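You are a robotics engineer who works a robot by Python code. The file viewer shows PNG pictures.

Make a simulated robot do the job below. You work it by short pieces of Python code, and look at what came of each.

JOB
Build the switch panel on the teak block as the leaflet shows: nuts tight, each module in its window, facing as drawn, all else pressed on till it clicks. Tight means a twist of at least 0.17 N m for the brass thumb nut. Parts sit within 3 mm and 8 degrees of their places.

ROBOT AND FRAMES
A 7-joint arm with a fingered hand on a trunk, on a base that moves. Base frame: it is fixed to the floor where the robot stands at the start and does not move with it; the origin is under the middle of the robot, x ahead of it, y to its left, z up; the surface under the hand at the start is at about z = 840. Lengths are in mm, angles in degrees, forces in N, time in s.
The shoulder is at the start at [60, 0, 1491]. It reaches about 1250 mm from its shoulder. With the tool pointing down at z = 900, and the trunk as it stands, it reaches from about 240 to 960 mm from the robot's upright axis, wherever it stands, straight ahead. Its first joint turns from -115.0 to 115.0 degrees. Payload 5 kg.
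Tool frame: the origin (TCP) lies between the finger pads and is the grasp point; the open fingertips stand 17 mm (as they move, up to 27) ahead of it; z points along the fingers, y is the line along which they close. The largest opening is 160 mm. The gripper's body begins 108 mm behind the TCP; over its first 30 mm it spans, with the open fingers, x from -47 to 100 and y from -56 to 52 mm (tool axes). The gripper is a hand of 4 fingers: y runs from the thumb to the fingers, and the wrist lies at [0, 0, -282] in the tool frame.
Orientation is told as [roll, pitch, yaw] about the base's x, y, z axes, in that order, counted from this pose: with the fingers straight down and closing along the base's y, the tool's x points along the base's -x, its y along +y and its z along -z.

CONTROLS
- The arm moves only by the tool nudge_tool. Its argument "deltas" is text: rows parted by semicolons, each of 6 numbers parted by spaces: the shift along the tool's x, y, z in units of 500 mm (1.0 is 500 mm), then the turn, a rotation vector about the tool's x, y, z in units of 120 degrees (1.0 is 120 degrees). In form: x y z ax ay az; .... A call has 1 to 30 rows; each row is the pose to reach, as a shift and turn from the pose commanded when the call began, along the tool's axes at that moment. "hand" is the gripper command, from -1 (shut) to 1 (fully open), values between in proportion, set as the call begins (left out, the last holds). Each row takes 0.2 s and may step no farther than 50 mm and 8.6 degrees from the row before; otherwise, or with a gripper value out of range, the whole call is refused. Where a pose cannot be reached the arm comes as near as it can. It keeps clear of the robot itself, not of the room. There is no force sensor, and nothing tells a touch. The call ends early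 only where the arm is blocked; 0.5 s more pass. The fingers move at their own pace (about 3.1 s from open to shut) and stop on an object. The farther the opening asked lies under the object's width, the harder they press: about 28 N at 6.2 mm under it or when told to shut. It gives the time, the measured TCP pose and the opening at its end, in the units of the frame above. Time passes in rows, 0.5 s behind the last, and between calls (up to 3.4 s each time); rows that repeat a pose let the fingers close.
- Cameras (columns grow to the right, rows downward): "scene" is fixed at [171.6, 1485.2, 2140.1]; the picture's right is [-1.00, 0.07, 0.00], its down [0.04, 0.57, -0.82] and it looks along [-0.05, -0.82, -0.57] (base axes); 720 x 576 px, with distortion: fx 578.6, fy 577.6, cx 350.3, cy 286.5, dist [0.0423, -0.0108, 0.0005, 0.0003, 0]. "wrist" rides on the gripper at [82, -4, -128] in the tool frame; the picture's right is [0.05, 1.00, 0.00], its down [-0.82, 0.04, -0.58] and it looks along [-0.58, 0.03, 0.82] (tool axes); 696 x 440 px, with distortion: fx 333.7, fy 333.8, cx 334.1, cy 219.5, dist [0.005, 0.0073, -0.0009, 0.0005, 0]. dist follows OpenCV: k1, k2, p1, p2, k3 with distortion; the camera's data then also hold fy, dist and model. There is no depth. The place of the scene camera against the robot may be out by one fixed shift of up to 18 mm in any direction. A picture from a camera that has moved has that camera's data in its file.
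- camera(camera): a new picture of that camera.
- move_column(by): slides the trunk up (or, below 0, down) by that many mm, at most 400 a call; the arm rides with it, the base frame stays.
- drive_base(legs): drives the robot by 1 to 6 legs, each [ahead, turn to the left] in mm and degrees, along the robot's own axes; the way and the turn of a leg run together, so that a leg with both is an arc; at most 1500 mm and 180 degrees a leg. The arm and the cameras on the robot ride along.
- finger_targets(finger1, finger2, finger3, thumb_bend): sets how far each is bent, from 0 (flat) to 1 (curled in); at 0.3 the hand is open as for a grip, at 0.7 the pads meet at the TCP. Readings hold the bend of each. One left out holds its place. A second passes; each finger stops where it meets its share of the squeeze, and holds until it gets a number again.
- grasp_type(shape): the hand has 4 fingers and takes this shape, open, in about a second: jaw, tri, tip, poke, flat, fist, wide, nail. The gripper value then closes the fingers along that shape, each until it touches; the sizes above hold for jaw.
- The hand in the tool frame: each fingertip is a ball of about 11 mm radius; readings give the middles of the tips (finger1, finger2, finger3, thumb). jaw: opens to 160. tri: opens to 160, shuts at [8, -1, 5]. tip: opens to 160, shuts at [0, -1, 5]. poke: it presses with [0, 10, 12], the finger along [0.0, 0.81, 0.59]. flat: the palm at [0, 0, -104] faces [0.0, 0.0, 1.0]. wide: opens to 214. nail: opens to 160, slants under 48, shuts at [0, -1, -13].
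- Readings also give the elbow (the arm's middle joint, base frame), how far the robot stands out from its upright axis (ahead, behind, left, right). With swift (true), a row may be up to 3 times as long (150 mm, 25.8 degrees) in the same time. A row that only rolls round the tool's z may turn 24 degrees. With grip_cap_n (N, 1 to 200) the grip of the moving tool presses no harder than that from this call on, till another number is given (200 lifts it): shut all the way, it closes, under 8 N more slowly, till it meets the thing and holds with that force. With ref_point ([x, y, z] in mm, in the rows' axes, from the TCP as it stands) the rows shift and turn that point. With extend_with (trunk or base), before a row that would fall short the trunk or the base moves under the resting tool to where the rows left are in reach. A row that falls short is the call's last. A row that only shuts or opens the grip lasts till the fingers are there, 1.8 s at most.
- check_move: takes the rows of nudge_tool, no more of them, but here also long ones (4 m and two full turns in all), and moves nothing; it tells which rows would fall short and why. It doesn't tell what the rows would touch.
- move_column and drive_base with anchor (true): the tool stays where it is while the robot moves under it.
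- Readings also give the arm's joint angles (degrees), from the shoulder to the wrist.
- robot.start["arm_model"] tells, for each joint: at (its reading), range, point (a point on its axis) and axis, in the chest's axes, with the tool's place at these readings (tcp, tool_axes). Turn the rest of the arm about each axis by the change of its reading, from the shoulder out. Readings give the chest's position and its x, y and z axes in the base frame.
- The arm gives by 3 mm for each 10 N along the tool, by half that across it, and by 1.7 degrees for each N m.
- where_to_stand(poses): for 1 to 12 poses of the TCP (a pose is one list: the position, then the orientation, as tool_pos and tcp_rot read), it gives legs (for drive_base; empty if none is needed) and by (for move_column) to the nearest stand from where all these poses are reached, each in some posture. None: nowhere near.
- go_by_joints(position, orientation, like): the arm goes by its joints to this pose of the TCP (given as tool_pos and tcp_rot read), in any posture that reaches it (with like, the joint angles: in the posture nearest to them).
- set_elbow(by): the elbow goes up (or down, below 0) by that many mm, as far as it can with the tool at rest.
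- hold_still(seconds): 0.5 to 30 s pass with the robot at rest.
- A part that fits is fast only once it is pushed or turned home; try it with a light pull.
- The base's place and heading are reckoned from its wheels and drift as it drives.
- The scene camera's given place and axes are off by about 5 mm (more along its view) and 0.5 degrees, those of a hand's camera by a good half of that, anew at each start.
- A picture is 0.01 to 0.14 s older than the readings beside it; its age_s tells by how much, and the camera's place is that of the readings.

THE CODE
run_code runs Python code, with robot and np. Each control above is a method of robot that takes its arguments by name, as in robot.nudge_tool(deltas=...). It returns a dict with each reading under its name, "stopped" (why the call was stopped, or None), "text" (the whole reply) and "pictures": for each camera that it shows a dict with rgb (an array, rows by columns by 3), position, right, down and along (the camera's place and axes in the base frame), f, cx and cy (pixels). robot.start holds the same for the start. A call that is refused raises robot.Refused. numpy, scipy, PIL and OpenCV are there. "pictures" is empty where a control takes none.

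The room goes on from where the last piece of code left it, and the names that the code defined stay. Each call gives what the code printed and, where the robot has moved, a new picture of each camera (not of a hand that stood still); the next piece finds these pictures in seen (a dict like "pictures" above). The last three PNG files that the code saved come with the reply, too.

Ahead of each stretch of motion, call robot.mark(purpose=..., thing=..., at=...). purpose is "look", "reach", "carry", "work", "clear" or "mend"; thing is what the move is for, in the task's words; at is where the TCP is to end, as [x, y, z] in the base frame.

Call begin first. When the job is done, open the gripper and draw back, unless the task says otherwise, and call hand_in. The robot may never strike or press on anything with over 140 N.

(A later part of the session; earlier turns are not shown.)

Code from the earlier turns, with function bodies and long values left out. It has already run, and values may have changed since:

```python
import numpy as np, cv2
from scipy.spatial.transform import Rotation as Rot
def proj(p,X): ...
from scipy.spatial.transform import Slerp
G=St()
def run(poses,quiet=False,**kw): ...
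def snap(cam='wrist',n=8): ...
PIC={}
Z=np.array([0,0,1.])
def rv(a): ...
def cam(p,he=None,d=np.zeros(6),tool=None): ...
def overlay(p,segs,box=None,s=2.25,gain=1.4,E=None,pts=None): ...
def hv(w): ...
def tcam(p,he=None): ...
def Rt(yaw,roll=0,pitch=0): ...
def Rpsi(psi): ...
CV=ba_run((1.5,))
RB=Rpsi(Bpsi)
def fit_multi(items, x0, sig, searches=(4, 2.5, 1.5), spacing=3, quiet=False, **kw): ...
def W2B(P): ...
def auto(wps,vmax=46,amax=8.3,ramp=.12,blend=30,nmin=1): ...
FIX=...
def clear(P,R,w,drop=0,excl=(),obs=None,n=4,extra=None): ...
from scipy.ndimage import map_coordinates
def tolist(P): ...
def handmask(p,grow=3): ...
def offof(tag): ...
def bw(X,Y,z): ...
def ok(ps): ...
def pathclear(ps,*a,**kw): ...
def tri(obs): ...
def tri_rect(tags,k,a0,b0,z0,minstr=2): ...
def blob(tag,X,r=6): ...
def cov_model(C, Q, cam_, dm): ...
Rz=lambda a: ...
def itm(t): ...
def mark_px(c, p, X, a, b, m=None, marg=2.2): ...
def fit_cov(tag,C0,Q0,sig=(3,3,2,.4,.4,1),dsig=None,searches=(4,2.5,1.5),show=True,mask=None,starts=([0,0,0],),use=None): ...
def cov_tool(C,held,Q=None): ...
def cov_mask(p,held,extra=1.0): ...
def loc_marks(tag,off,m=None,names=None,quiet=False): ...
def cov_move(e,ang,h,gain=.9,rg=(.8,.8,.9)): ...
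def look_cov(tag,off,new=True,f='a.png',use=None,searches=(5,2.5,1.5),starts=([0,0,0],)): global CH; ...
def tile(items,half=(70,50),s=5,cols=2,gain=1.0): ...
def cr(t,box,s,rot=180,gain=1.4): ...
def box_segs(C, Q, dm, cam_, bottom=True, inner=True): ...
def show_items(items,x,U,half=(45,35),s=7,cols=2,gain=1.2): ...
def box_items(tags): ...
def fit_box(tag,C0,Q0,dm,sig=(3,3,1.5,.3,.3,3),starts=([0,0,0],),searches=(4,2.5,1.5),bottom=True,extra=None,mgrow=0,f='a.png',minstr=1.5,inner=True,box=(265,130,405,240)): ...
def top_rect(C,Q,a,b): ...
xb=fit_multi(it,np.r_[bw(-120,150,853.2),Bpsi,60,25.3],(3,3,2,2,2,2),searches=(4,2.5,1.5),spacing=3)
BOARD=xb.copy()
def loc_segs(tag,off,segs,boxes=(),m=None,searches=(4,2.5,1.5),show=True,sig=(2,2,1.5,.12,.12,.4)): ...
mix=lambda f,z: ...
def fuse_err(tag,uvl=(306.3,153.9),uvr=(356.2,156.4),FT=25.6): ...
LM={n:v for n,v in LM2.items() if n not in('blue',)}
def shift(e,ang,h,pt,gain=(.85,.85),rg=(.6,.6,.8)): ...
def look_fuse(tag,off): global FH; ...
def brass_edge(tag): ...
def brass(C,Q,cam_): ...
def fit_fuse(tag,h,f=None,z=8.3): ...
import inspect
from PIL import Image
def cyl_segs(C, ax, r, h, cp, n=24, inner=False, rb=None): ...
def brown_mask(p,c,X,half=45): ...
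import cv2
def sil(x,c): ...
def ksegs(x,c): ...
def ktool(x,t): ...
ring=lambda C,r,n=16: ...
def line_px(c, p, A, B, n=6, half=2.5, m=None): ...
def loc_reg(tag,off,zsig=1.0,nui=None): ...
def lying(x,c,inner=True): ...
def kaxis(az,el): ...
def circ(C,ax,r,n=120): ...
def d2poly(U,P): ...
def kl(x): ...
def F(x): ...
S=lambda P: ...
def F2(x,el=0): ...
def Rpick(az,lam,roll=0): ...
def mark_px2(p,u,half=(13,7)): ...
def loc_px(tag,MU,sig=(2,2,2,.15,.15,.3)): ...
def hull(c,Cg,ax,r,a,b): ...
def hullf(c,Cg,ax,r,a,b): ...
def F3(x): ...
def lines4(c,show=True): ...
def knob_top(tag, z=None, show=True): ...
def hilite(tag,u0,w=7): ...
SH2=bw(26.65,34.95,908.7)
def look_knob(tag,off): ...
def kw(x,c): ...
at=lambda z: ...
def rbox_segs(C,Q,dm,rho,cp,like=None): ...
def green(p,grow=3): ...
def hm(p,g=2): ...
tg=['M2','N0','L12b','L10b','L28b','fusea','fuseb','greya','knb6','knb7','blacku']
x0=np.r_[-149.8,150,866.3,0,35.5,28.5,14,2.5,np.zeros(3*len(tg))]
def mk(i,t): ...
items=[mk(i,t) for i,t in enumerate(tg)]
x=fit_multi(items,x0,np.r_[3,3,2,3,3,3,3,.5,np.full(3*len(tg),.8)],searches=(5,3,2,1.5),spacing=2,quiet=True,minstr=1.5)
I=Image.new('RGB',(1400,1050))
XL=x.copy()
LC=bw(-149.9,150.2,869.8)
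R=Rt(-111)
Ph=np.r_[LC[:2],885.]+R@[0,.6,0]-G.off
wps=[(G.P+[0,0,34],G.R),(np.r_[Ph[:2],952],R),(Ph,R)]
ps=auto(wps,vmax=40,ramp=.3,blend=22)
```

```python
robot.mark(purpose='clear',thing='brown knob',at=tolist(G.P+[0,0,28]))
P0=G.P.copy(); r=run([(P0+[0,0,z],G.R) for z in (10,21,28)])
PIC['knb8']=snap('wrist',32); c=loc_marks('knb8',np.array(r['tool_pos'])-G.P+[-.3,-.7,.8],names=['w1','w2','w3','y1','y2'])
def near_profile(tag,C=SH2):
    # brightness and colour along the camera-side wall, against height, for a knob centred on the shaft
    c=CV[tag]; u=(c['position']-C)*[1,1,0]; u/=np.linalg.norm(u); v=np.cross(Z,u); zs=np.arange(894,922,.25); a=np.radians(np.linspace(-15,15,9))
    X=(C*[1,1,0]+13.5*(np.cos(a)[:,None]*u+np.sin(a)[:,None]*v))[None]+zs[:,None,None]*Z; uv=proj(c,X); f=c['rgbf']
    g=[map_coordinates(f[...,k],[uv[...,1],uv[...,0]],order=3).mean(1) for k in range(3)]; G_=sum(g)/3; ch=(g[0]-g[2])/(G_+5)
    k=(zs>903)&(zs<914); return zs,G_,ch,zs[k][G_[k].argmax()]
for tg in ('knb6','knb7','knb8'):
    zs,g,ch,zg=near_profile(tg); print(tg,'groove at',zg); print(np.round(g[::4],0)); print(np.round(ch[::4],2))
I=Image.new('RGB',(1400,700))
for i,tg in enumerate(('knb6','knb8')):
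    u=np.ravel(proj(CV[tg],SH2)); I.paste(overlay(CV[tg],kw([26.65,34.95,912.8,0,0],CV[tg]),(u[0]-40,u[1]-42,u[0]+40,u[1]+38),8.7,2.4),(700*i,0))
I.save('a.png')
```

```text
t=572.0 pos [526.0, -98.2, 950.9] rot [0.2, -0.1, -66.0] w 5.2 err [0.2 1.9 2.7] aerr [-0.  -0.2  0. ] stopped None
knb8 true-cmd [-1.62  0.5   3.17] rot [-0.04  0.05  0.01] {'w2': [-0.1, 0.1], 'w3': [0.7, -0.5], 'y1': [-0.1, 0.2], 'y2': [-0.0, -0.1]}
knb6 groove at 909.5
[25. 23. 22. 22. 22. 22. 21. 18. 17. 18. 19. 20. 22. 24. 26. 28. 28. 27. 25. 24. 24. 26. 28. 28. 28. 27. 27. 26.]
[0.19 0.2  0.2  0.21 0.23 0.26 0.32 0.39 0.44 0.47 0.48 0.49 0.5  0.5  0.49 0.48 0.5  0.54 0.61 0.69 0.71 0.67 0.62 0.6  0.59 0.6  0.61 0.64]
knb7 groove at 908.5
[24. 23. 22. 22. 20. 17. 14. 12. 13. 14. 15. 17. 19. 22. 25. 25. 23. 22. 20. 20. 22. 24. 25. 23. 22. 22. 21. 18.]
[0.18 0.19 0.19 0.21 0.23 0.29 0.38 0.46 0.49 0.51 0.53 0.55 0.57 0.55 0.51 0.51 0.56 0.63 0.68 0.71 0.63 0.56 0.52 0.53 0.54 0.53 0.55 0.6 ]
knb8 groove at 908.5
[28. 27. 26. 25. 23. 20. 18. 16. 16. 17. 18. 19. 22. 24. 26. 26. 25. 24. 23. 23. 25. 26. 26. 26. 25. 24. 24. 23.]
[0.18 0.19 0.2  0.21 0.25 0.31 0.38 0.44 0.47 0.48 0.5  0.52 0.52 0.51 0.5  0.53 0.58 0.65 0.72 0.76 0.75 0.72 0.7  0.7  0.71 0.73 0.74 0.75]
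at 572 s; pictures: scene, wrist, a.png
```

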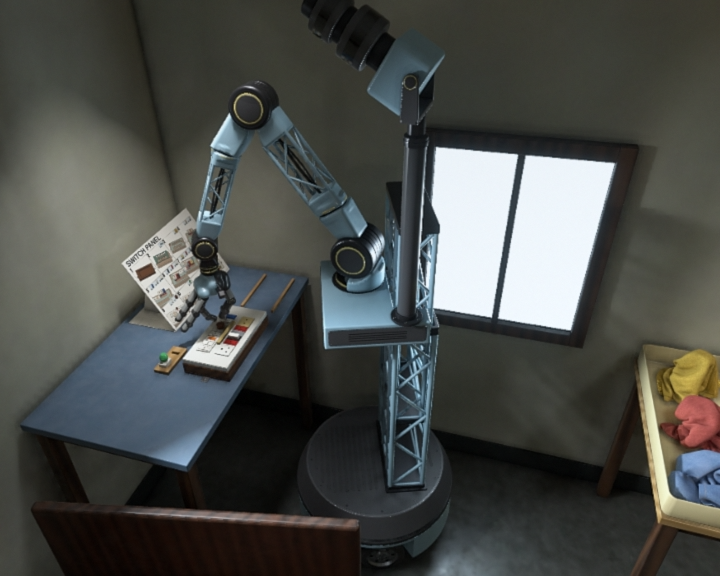

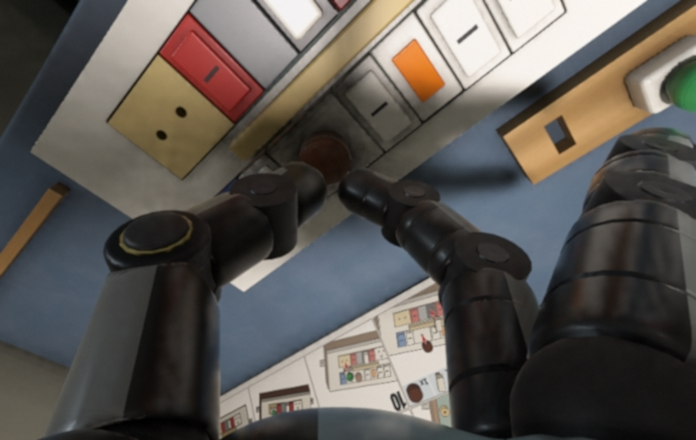

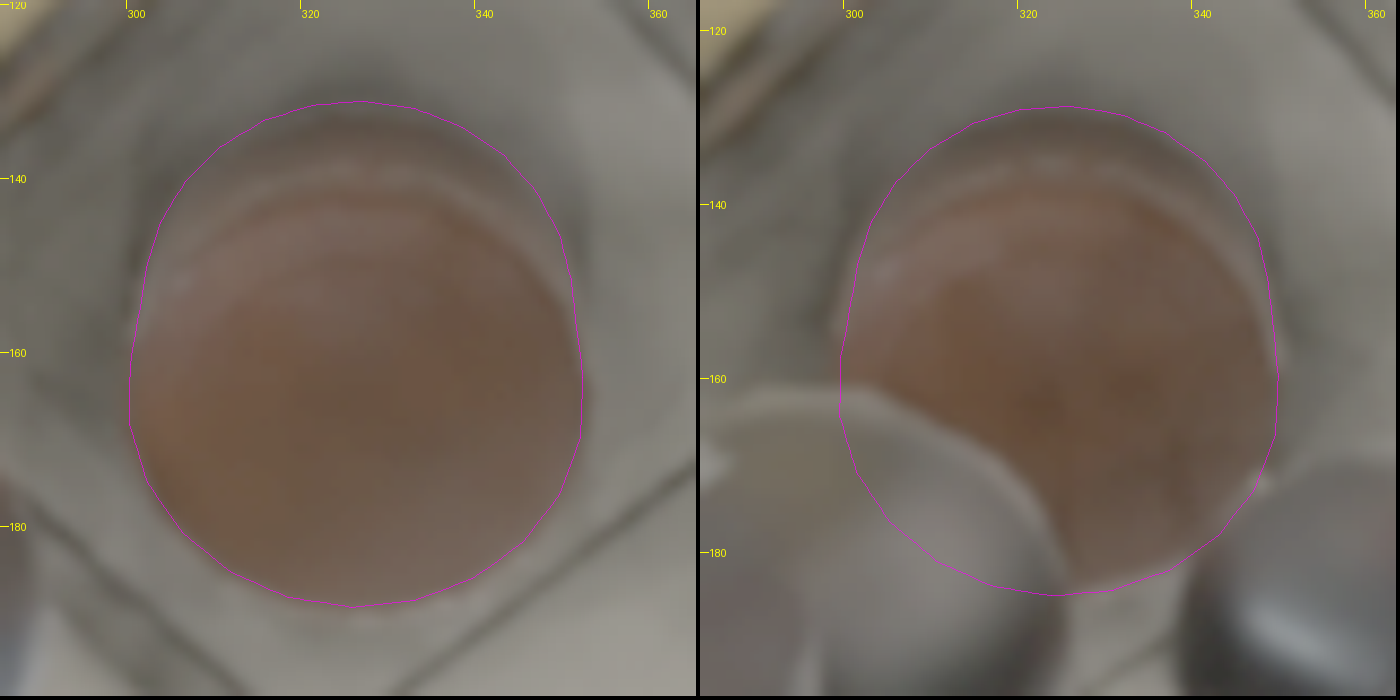

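```python
R=Rt(-62,4,0); off=np.array([-1.7,-.2,3.3]); Pg=np.r_[SH2[:2],0]-R@[0,-.6,8.]; Pg[2]=921.8; print(clear(Pg,R,29,excl=('knob',)),RB.T@(Pg-SH2))
Pn=Pg-off; P0=G.P.copy(); d=Pn-P0; Sl=Slerp([0,1],Rot.from_matrix([G.R,R]))
robot.mark(purpose='work',thing='brown knob',at=tolist(Pg))
ps=[(P0+d*[fx,fx,fz],Sl(fx).as_matrix()) for fx,fz in((.4,.12),(.8,.35),(1,.62),(1,.85),(1,1))]
r=run(ps,hand=hv(30)); print(r['fingertips'])
PIC['knb9']=snap('wrist',24); c=loc_marks('knb9',off,names=['w1','w2','w3','y1','y2']); Pt,Rl=c['T']; print('knob top in tool',Rl.T@(SH2+[0,0,3.8]-Pt))
overlay(c,kw([26.65,34.95,912.5,0,0],c),(270,115,400,235),10,2.2).save('a.png')
```

```text
[(4.2, 'cover', 'th'), (4.9, 'rockers', 'f2'), (5.2, 'reg', 'f2'), (5.5, 'w3', 'f2')] [-0.87  0.76 13.1 ]
t=573.3 pos [523.4, -98.9, 921.8] rot [-4.0, -0.1, -62.2] w 30.6 err [-1.   2.1  3.3] aerr [-0.1 -0.  -0.2] stopped None
[[30.0, 124.3, -14.0], [-0.1, 26.8, 6.1], [-30.3, 123.0, -13.3], [0.1, -27.3, 3.3]]
knb9 true-cmd [-1.98  0.51  3.71] rot [-0.04  0.04  0.06] {'w2': [-0.1, 0.0], 'w3': [0.2, -0.1], 'y1': [-0.0, 0.1], 'y2': [-0.0, -0.1]}
knob top in tool [-0.74 -0.54  9.78]
at 573 s; pictures: scene, wrist, a.png
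```

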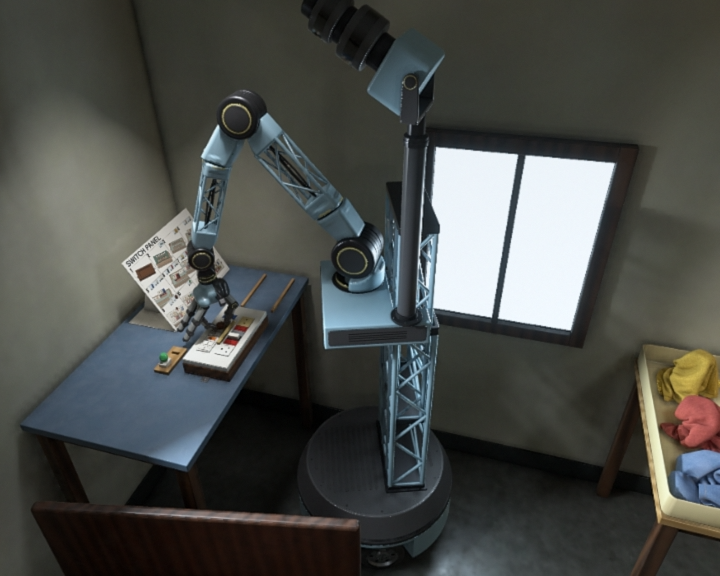

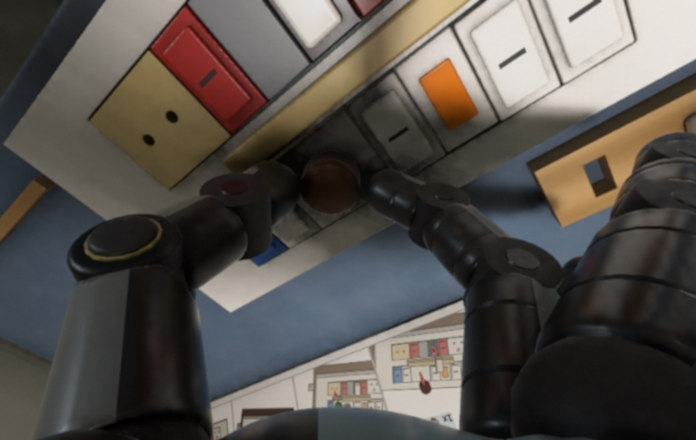

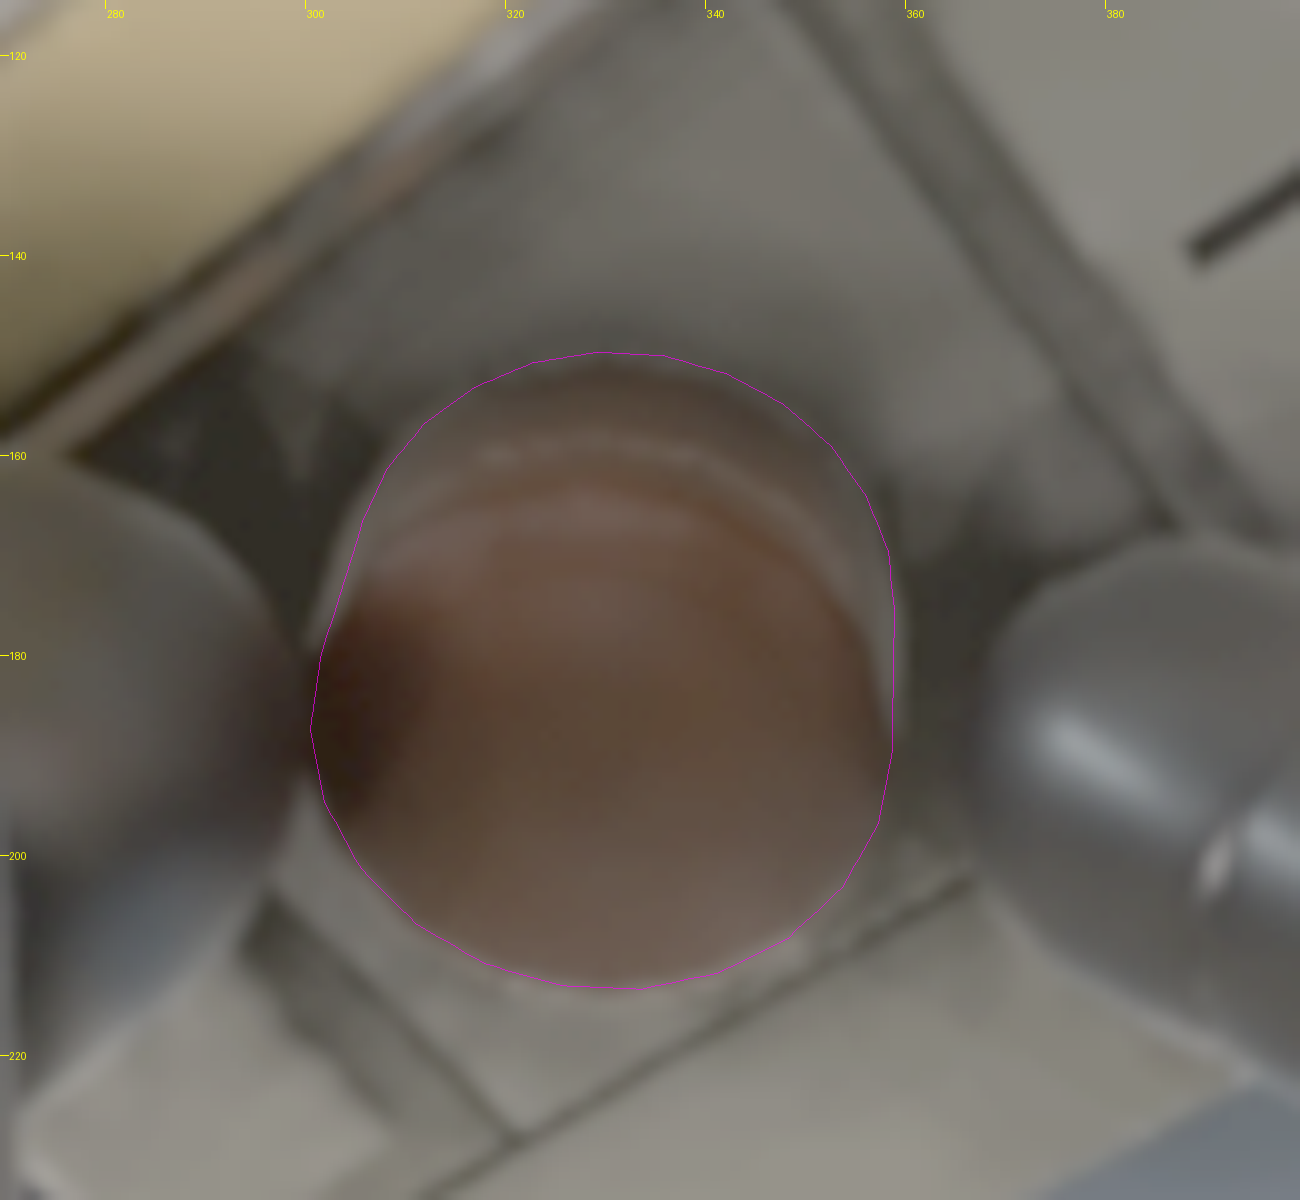

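```python
P0=G.P.copy(); r=run([(P0-[0,0,.5],G.R),(P0-[0,0,.5],G.R),(P0+[0,0,1.2],G.R),(P0+[0,0,3.],G.R)],hand=-1,grip_cap_n=11); print(r['fingertips'])
PIC['knb10']=snap('wrist',24); c=loc_marks('knb10',np.array(r['tool_pos'])-G.P+[-.8,-1.4,.5],names=['w1','w2','w3','y1','y2']); Pt,Rl=c['T']; print('TCP rise',Pt[2]-CV['knb9']['T'][0][2])
for tg in ('knb9','knb10'):
    zs,g,ch,zg=near_profile(tg); print(tg,'groove at',zg); print(np.round(ch[::4],2))
overlay(c,kw([26.65,34.95,912.5,0,0],c),(270,115,400,235),10,2.2).save('a.png')
```

```text
t=575.2 pos [522.9, -98.6, 921.8] rot [-4.1, -0.3, -62.2] w 22.2 err [-1.5  2.4  0.3] aerr [-0.3 -0.1 -0.2] stopped None
[[29.6, 97.1, 4.5], [-0.3, 20.6, 6.0], [-29.6, 104.9, -0.4], [0.3, -23.8, 3.9]]
knb10 true-cmd [-2.39  0.88  0.82] rot [-0.04  0.05  0.08] {'w2': [-0.1, 0.1], 'w3': [0.3, -0.1], 'y1': [-0.1, 0.1], 'y2': [-0.0, -0.1]}
TCP rise 0.10562958310845261
knb9 groove at 908.25
[0.19 0.19 0.2  0.21 0.24 0.32 0.43 0.51 0.52 0.53 0.54 0.57 0.58 0.54 0.51 0.54 0.63 0.71 0.79 0.78 0.69 0.63 0.63 0.68 0.74 0.76 0.78 0.78]
knb10 groove at 908.25
[0.23 0.23 0.25 0.26 0.27 0.32 0.42 0.49 0.51 0.53 0.55 0.58 0.6  0.55 0.51 0.56 0.66 0.74 0.8  0.78 0.68 0.62 0.64 0.7  0.75 0.76 0.77 0.76]
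at 575 s; pictures: scene, wrist, a.png
```

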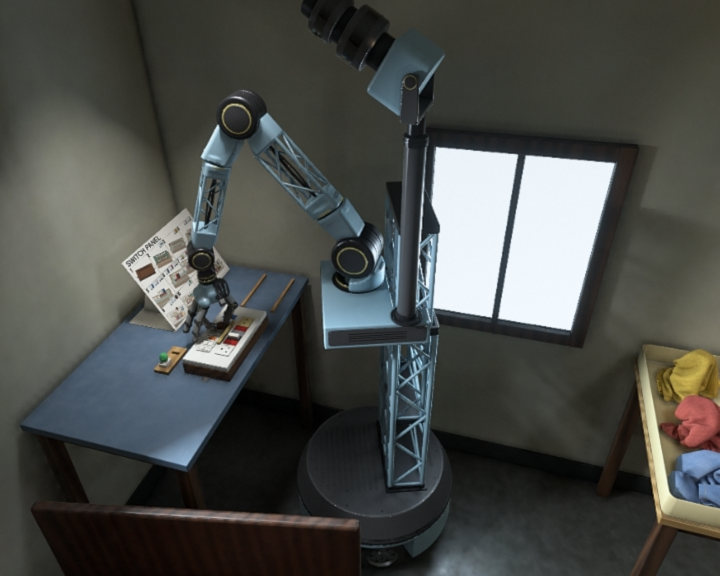

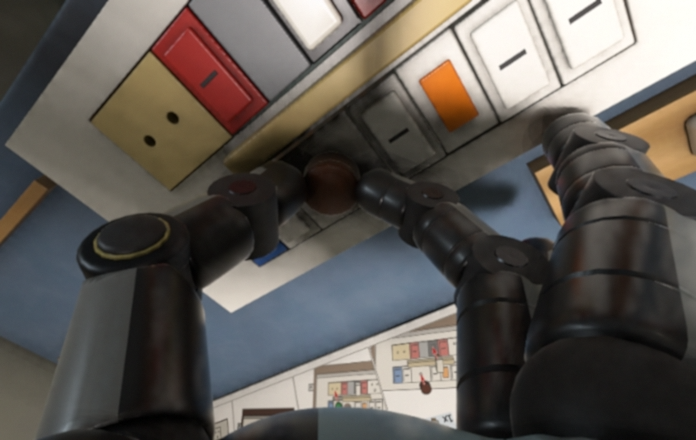

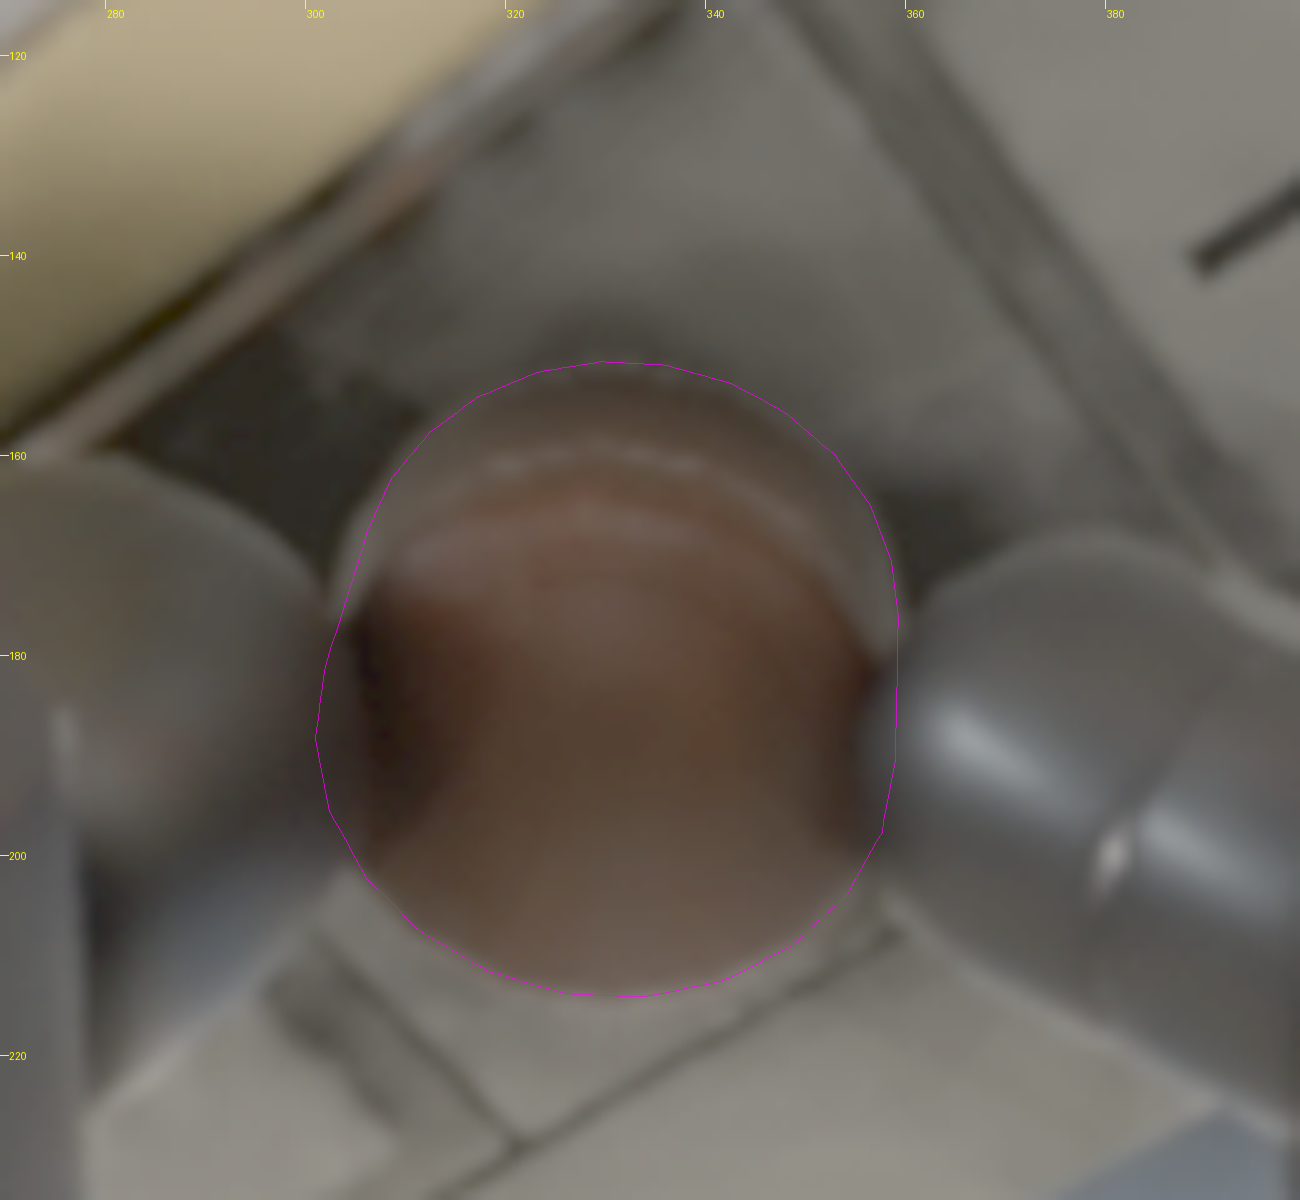

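```python
R=Rt(-111); G.off=np.array([-1.6,.7,2.2]); Ph=np.r_[LC[:2],885.]+R@[0,.6,0]-G.off
wps=[(G.P+[0,0,32],G.R),(np.r_[Ph[:2],950],R),(Ph,R)]
ps=[(G.P.copy(),G.R.copy()),(G.P+[0,0,1.],G.R.copy())]+auto(wps,vmax=40,ramp=.3,blend=22); ps=ps[:-1]+[((ps[-2][0]*.25+Ph*.75),R),(Ph,R)]
print(len(ps),[np.round(W2B(p[0]),0).tolist() for p in ps]); assert ok(ps); print(pathclear(ps[3:],44,0,(),4))
robot.mark(purpose='reach',thing='green lamp plug',at=tolist(np.r_[LC[:2],874.7]))
r=run(ps,hand=hv(44)); print(r['fingertips'])
PIC['lampa']=snap('wrist',24); c=CV['lampa']=cam(PIC['lampa']); print(offof('lampa'))
overlay(c,rbox_segs(bw(*XL[:3]),RB,XL[4:7],XL[7],c['position'])[0]+S(circ(bw(-149.9,150.2,899.5),Z,7,24)),(270,110,400,270),8,1.8).save('a.png')
```

```text
14 [[25.0, 37.0, 922.0], [25.0, 37.0, 922.0], [25.0, 37.0, 932.0], [19.0, 41.0, 951.0], [-5.0, 57.0, 953.0], [-32.0, 75.0, 952.0], [-60.0, 93.0, 952.0], [-88.0, 111.0, 951.0], [-115.0, 130.0, 951.0], [-142.0, 147.0, 949.0], [-150.0, 153.0, 921.0], [-150.0, 153.0, 893.0], [-150.0, 153.0, 885.0], [-150.0, 153.0, 883.0]]
('elbow X -43..89, end', array([ -43.,  -69., 1556.]), 'j7 27')
[(7.9, 'lamp', 'f2', 8), (14.7, 'cover', 'th', 10), (15.5, 'board', 'f2', 10), (19.5, 'block', 'th', 10)]
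t=579.5 pos [694.9, 20.8, 885.6] rot [-0.1, -0.1, -110.9] w 43.8 err [0.1 0.  2.8] aerr [-0.1  0.1  0.1] stopped None
[[29.9, 125.3, -14.7], [-0.3, 31.9, 6.6], [-29.6, 123.8, -13.9], [0.2, -35.7, 4.2]]
[0.11 1.28 3.43]
at 580 s; pictures: scene, wrist, a.png
```

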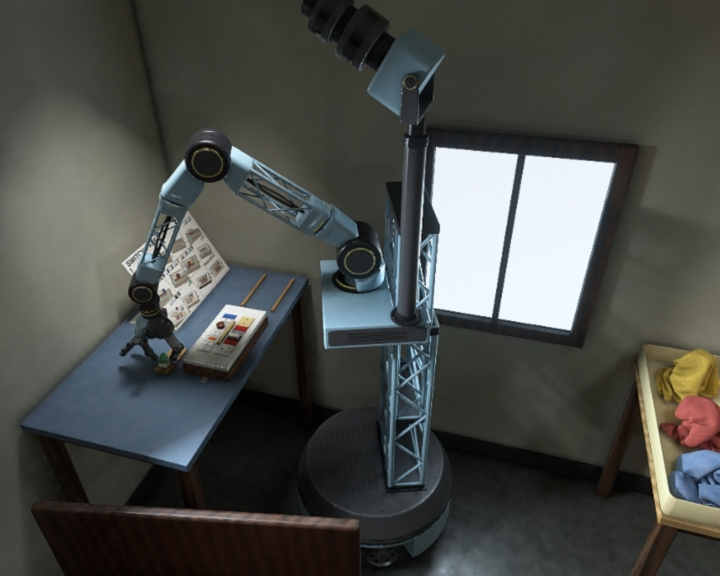

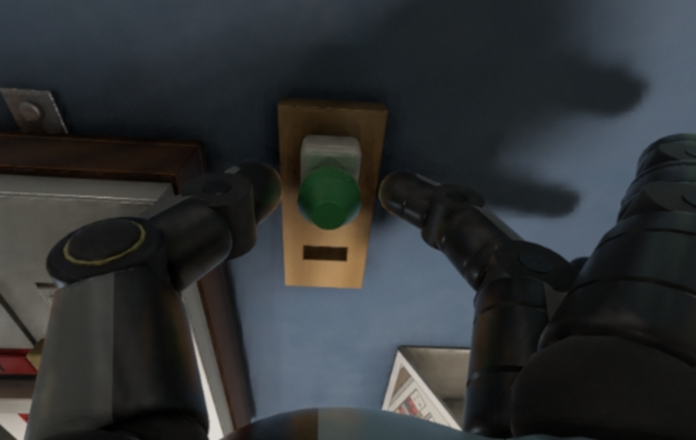

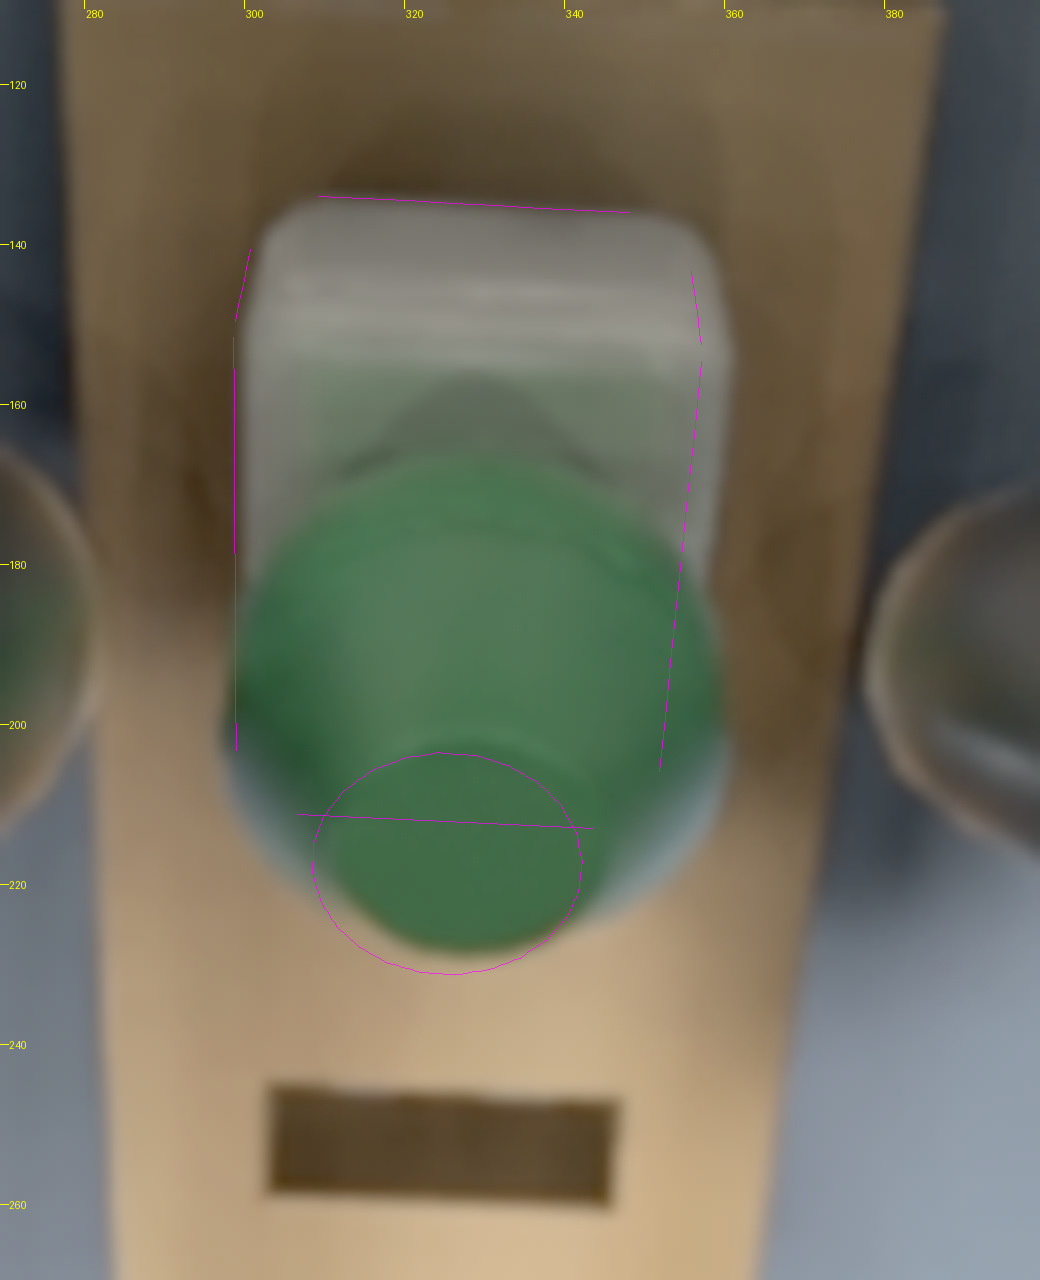

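```python
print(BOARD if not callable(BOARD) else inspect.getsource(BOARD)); print(xb)
def bsegs(x): return top_rect(np.array([x[0],x[1],x[2]]),Rpsi(xb[3]) if False else RB,xb[4],xb[5])
c=cam(PIC['lampa']); m=hm(PIC['lampa'])|green(PIC['lampa'],3)
for t in ('fusea','fuseb','lampa'):
    cc=CV[t]; print(t,offof(t).round(1))
overlay(c,bsegs(xb),(250,85,410,300),6,2.).save('a.png')
```

```text
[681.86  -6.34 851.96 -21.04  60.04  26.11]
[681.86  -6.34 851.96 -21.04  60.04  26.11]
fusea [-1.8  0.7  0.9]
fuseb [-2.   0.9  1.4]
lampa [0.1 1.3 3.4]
at 580 s; pictures: a.png
```

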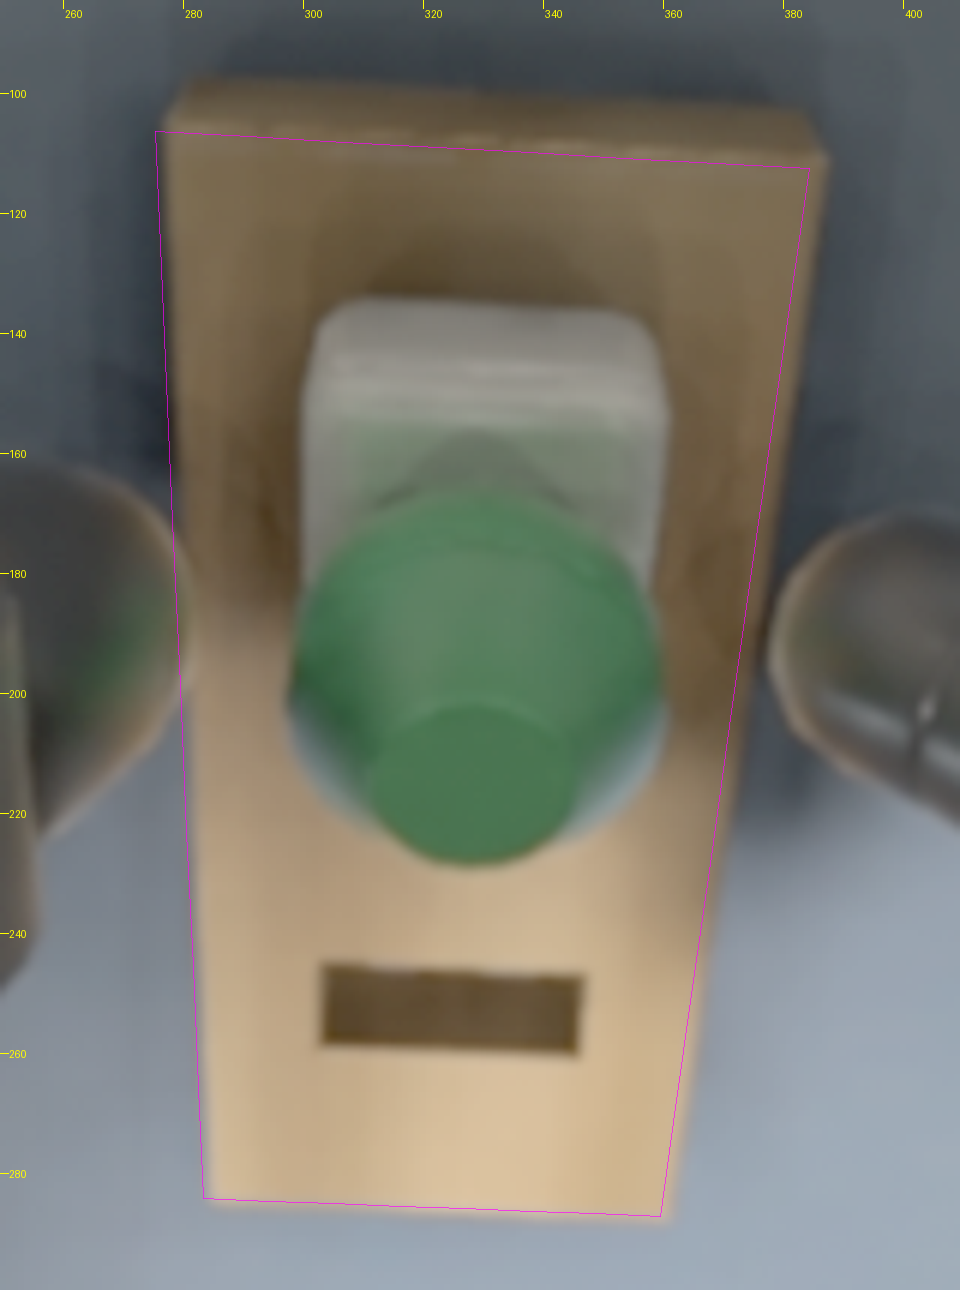

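```python
ZBD=852.8; BD=np.r_[xb[:2],ZBD]
def board_segs(x): return top_rect(BD,RB,x[0],x[1])
def disc_segs(C,r,n=16,ax=Z): P=circ(C,ax,r,n); return list(zip(P[:-1],P[1:]))
tg=['lampa','fusea','fuseb']
# x: base X,Y,top,yaw,len,wid,rho | bulb top z,r | board a,b | offsets per view
x0=np.r_[-149.9,150.5,869.8,0,36.6,28.3,3.5,898.5,6.9,59.8,26.0,np.zeros(9)]; x0[11:14]=[.9,-.3,0]
def lam_segs(x,i,c,like):
    o=x[11+3*i:14+3*i]; C=bw(*x[:3])+o; Q=Rz(x[3])@RB
    return rbox_segs(C,Q,[x[4],x[5],x[2]-ZBD],x[6],c['position'],like)[0],disc_segs(bw(x[0],x[1],x[7])+o,x[8]),top_rect(BD+o,RB,x[9],x[10])
items=[]
for i,t in enumerate(tg):
    c=CV[t]; like=rbox_segs(bw(*x0[:3]),RB,[36.6,28.3,17],3.5,c['position'])[1]; h=hm(PIC[t])
    g=green(PIC[t],4)
    if t!='lampa': g|=cv2.dilate(g.astype(np.uint8),np.ones((15,15),np.uint8))>0
    items+=[(c,h|g,lambda x,i=i,c=c,like=like:(lam_segs(x,i,c,like)[0],[])),(c,h,lambda x,i=i,c=c,like=like:(lam_segs(x,i,c,like)[1],[])),(c,h|g,lambda x,i=i,c=c,like=like:([s for k,s in enumerate(lam_segs(x,i,c,like)[2]) if k!=2],[]))]
x=fit_multi(items,x0,np.r_[3,3,1.,2,.7,1.5,.7,3,1,.3,.15,np.full(9,1.5)],searches=(4,3,2,1.5),spacing=1.5,quiet=True,minstr=1.); print(x[:11],G.sd[:11],G.med,[len(e) for e in G.E]); print(x[11:].reshape(-1,3).round(1).tolist())
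I=Image.new('RGB',(1440,900))
for i,t in enumerate(tg):
    c=CV[t]; u=np.ravel(proj(c,bw(-150,150,880))); I.paste(overlay(c,sum([it[2](x)[0] for it in items[3*i:3*i+3]],[]),(u[0]-60,max(u[1]-100,0),u[0]+60,max(u[1]-100,0)+220),4,1.7,E=np.concatenate([e for e in G.E[3*i:3*i+3] if len(e)])),(480*i,0))
I.save('a.png'); XM=x.copy()
```

```text
[-150.85  150.38  870.93    0.09   34.89   28.51    4.84  900.07    6.84   59.86   26.01] [0.39 0.02 0.8  0.28 0.42 0.22 0.59 0.25 0.03 0.29 0.09] [0.08, 0.07, 0.1, 0.39, 0.25, 0.14, None, 0.81, 0.12] [52, 16, 267, 1, 60, 358, 0, 28, 256]
[[1.3, 0.6, 1.0], [-0.4, -0.3, -1.0], [-0.6, -1.7, -0.4]]
at 580 s; pictures: a.png
```

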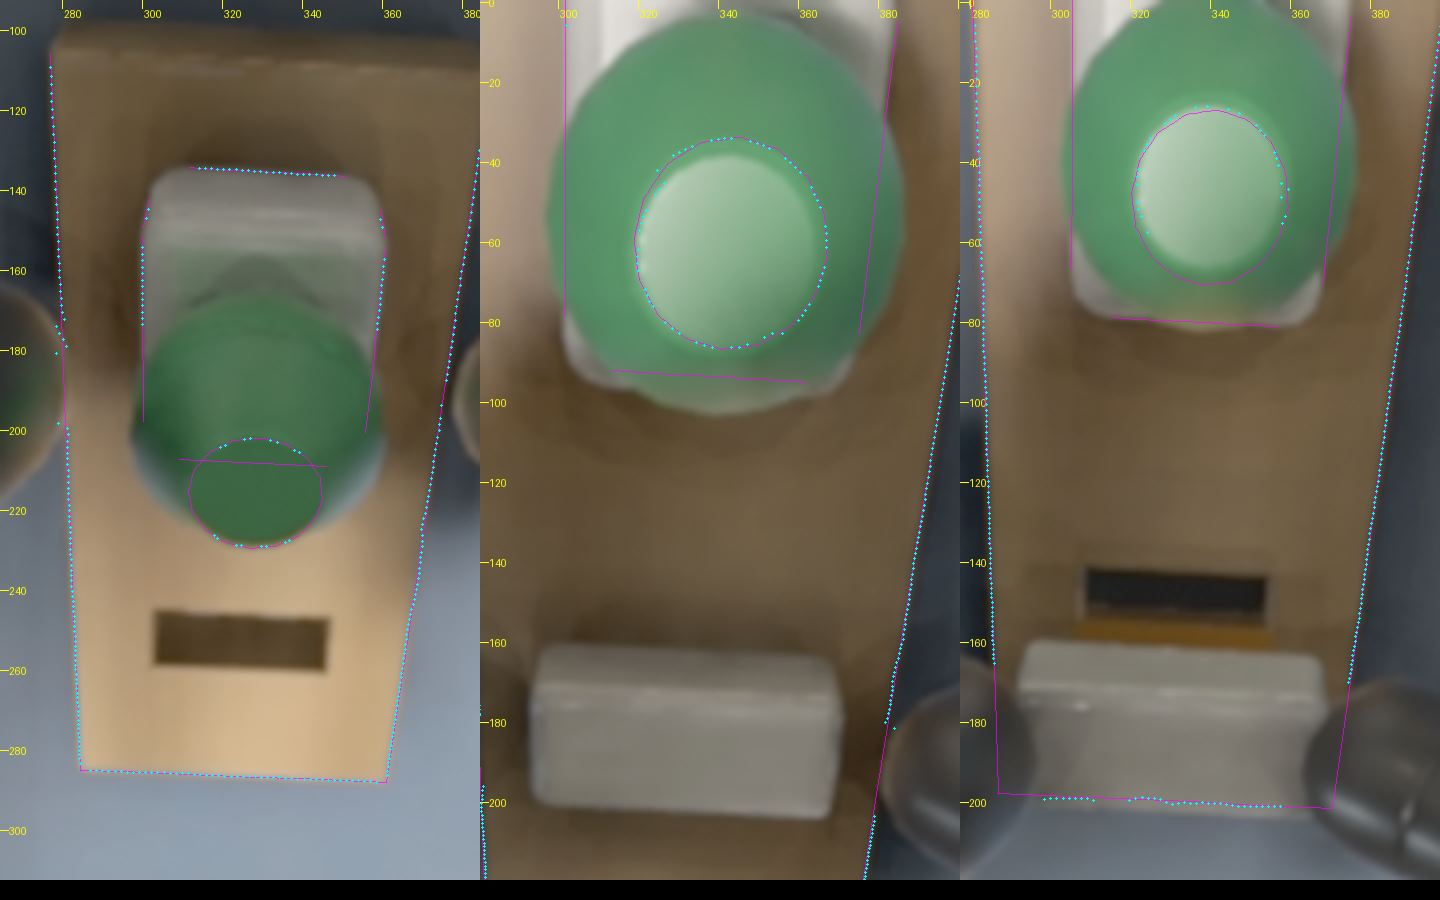

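```python
c=CV['lampa']; Pt,Rl=c['T']; o=XM[11:14]; LCn=bw(XM[0]+.3,XM[1],XM[2])+o; print(W2B(BD),W2B(LCn),'in tool',Rl.T@(LCn-Pt))
d=LCn-Rl@np.array([0,-.5,4.0])-Pt; print(RB.T@d)
d[:2]*=.5; P0=G.P.copy()
r=run([(P0+d*[f2,f2,f],G.R) for f,f2 in((.4,.7),(.8,1),(1,1))],hand=hv(38)); print(r['fingertips'])
LDm=np.array([XM[4],XM[5],XM[2]-ZBD]); LRHO=XM[6]; LBH=XM[7]-XM[2]; LBR=XM[8]
QT=np.array([[-1,0,0],[0,1,0],[0,0,-1.]])
def lamp_tool(x,t,like):
    Q=rv(x[3:6])@QT; C=x[:3]
    return rbox_segs(C,Q,LDm,LRHO,t['position'],like)[0],disc_segs(C+Q[:,2]*LBH,LBR,ax=Q[:,2])
def fit_lamp(tag,x0,sig=(2,2,.5,2,2,2),board=None,f='a.png',grow=0):
    p=PIC[tag]; t=tcam(p); like=rbox_segs(np.array(x0[:3]),QT,LDm,LRHO,t['position'])[1]; h=hm(p,grow); g=green(p,4)
    it=[(t,h|g,lambda x:(lamp_tool(x,t,like)[0],[])),(t,None,lambda x:(lamp_tool(x,t,like)[1],[]))]
    x=fit_multi(it,x0,sig,searches=(4,2.5,1.5),spacing=1.2,quiet=True,minstr=1.); print(tag,'lamp in tool',x,'sd',G.sd,G.med,[len(e) for e in G.E])
    if f: overlay(t,sum(lamp_tool(x,t,like),[]),(270,120,400,270),8,1.8,E=np.concatenate([e for e in G.E if len(e)])).save(f)
    return x
PIC['lampb']=snap('wrist',24); cb=CV['lampb']=cam(PIC['lampb']); Pt,Rl=cb['T']; y0=Rl.T@(LCn-Pt); print(y0,offof('lampb'))
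yl=fit_lamp('lampb',np.r_[y0,0,0,0],sig=(3,3,.5,.2,.2,1))
```

```text
[-119.91  150.23  852.8 ] [-151.62  151.37  871.98] in tool [ 0.6  -0.77 14.26]
[ -0.57  -0.3  -10.26]
t=580.6 pos [695.1, 23.3, 874.8] rot [-0.1, 0.0, -110.9] w 36.6 err [0.4 2.2 2.3] aerr [0.  0.1 0.1] stopped None
[[29.9, 125.3, -14.7], [0.0, 29.7, 6.3], [-29.8, 122.7, -12.6], [0.0, -31.5, 4.7]]
[ 0.3  -0.49  3.35] [-0.05  1.33  2.79]
lampb lamp in tool [ 0.14 -1.01  4.73  0.03  0.12 -0.16] sd [0.1  0.04 0.2  0.05 0.12 0.3 ] [0.1, 0.12] [71, 20]
at 581 s; pictures: scene, wrist, a.png
```

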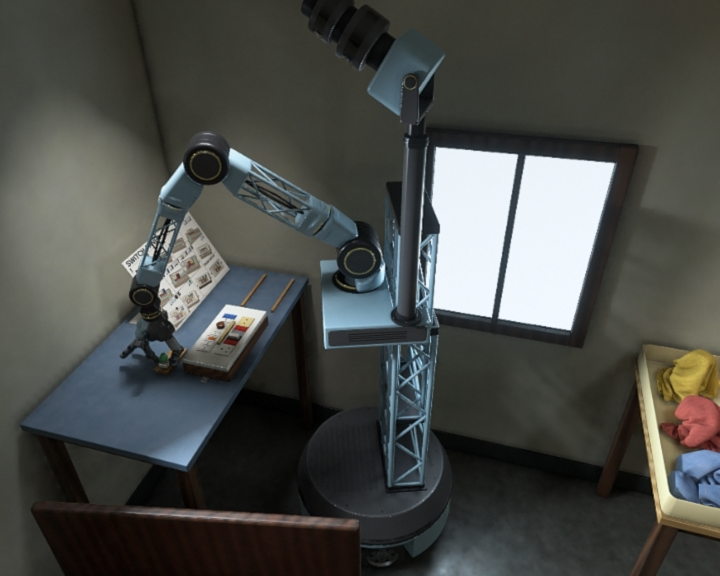

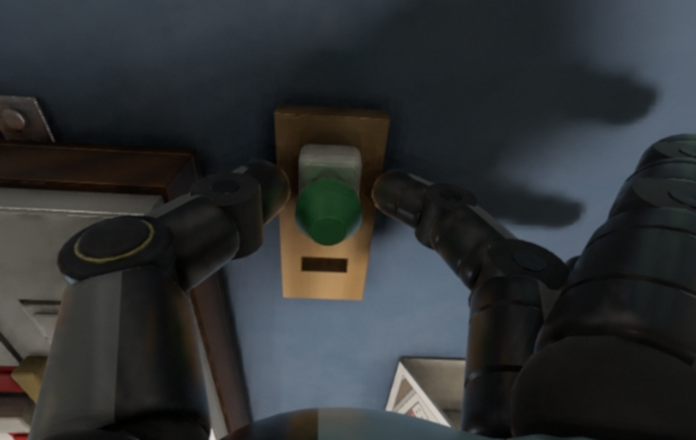

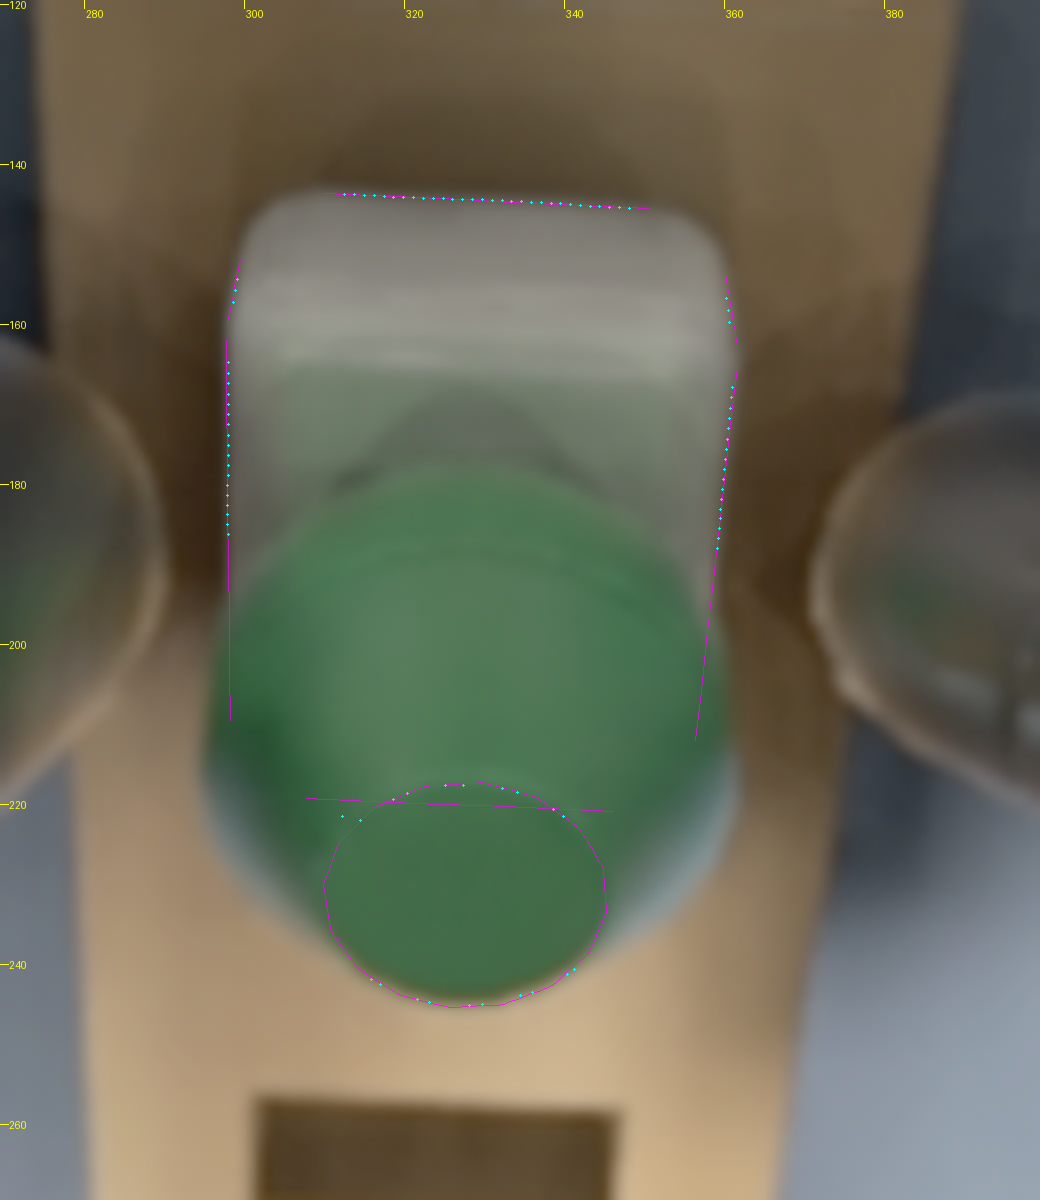

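```python
r=run([(G.P,G.R)]*2,hand=-1,grip_cap_n=14); print(r['fingertips'])
PIC['lampc']=snap('wrist',24); CV['lampc']=cam(PIC['lampc']); ylc=fit_lamp('lampc',yl,sig=(2,2,.5,2,2,2),f='b.png')
YS=(LM['y1'][0]+LM['y2'][0])/2; YS[2]=898.5
robot.mark(purpose='carry',thing='green lamp plug',at=tolist(YS+[0,0,23]))
P0=G.P.copy(); r=run([(P0+[0,0,z],G.R) for z in (3,9,17,26)]); print(r['fingertips'])
PIC['lampd']=snap('wrist',24); CV['lampd']=cam(PIC['lampd']); yld=fit_lamp('lampd',ylc,sig=(2,2,.5,2,2,2))
```

```text
t=582.3 pos [695.5, 23.7, 874.8] rot [-0.1, 0.0, -110.9] w 22.1 err [0.8 2.6 2.3] aerr [0.  0.1 0.1] stopped None
[[29.4, 105.7, 0.5], [-0.5, 22.2, 5.3], [-29.5, 104.5, 0.0], [-0.7, -23.8, 4.0]]
lampc lamp in tool [-1.26  0.86  4.36  0.05  0.41 -0.89] sd [0.17 0.09 0.33 0.08 0.21 0.41] [0.14, 0.54] [50, 18]
t=583.5 pos [693.1, 23.1, 901.9] rot [0.0, 0.0, -110.9] w 22.1 err [-1.6  2.   3.4] aerr [0.  0.  0.1] stopped None
[[30.1, 94.7, 4.9], [-0.5, 22.2, 5.3], [-29.5, 98.6, 3.5], [-0.7, -23.8, 4.0]]
lampd lamp in tool [-0.92  0.94  3.7   0.43  0.07 -0.91] sd [0.15 0.08 0.3  0.17 0.17 0.43] [0.19, 0.28] [50, 20]
at 583 s; pictures: scene, wrist, b.png, a.png
```

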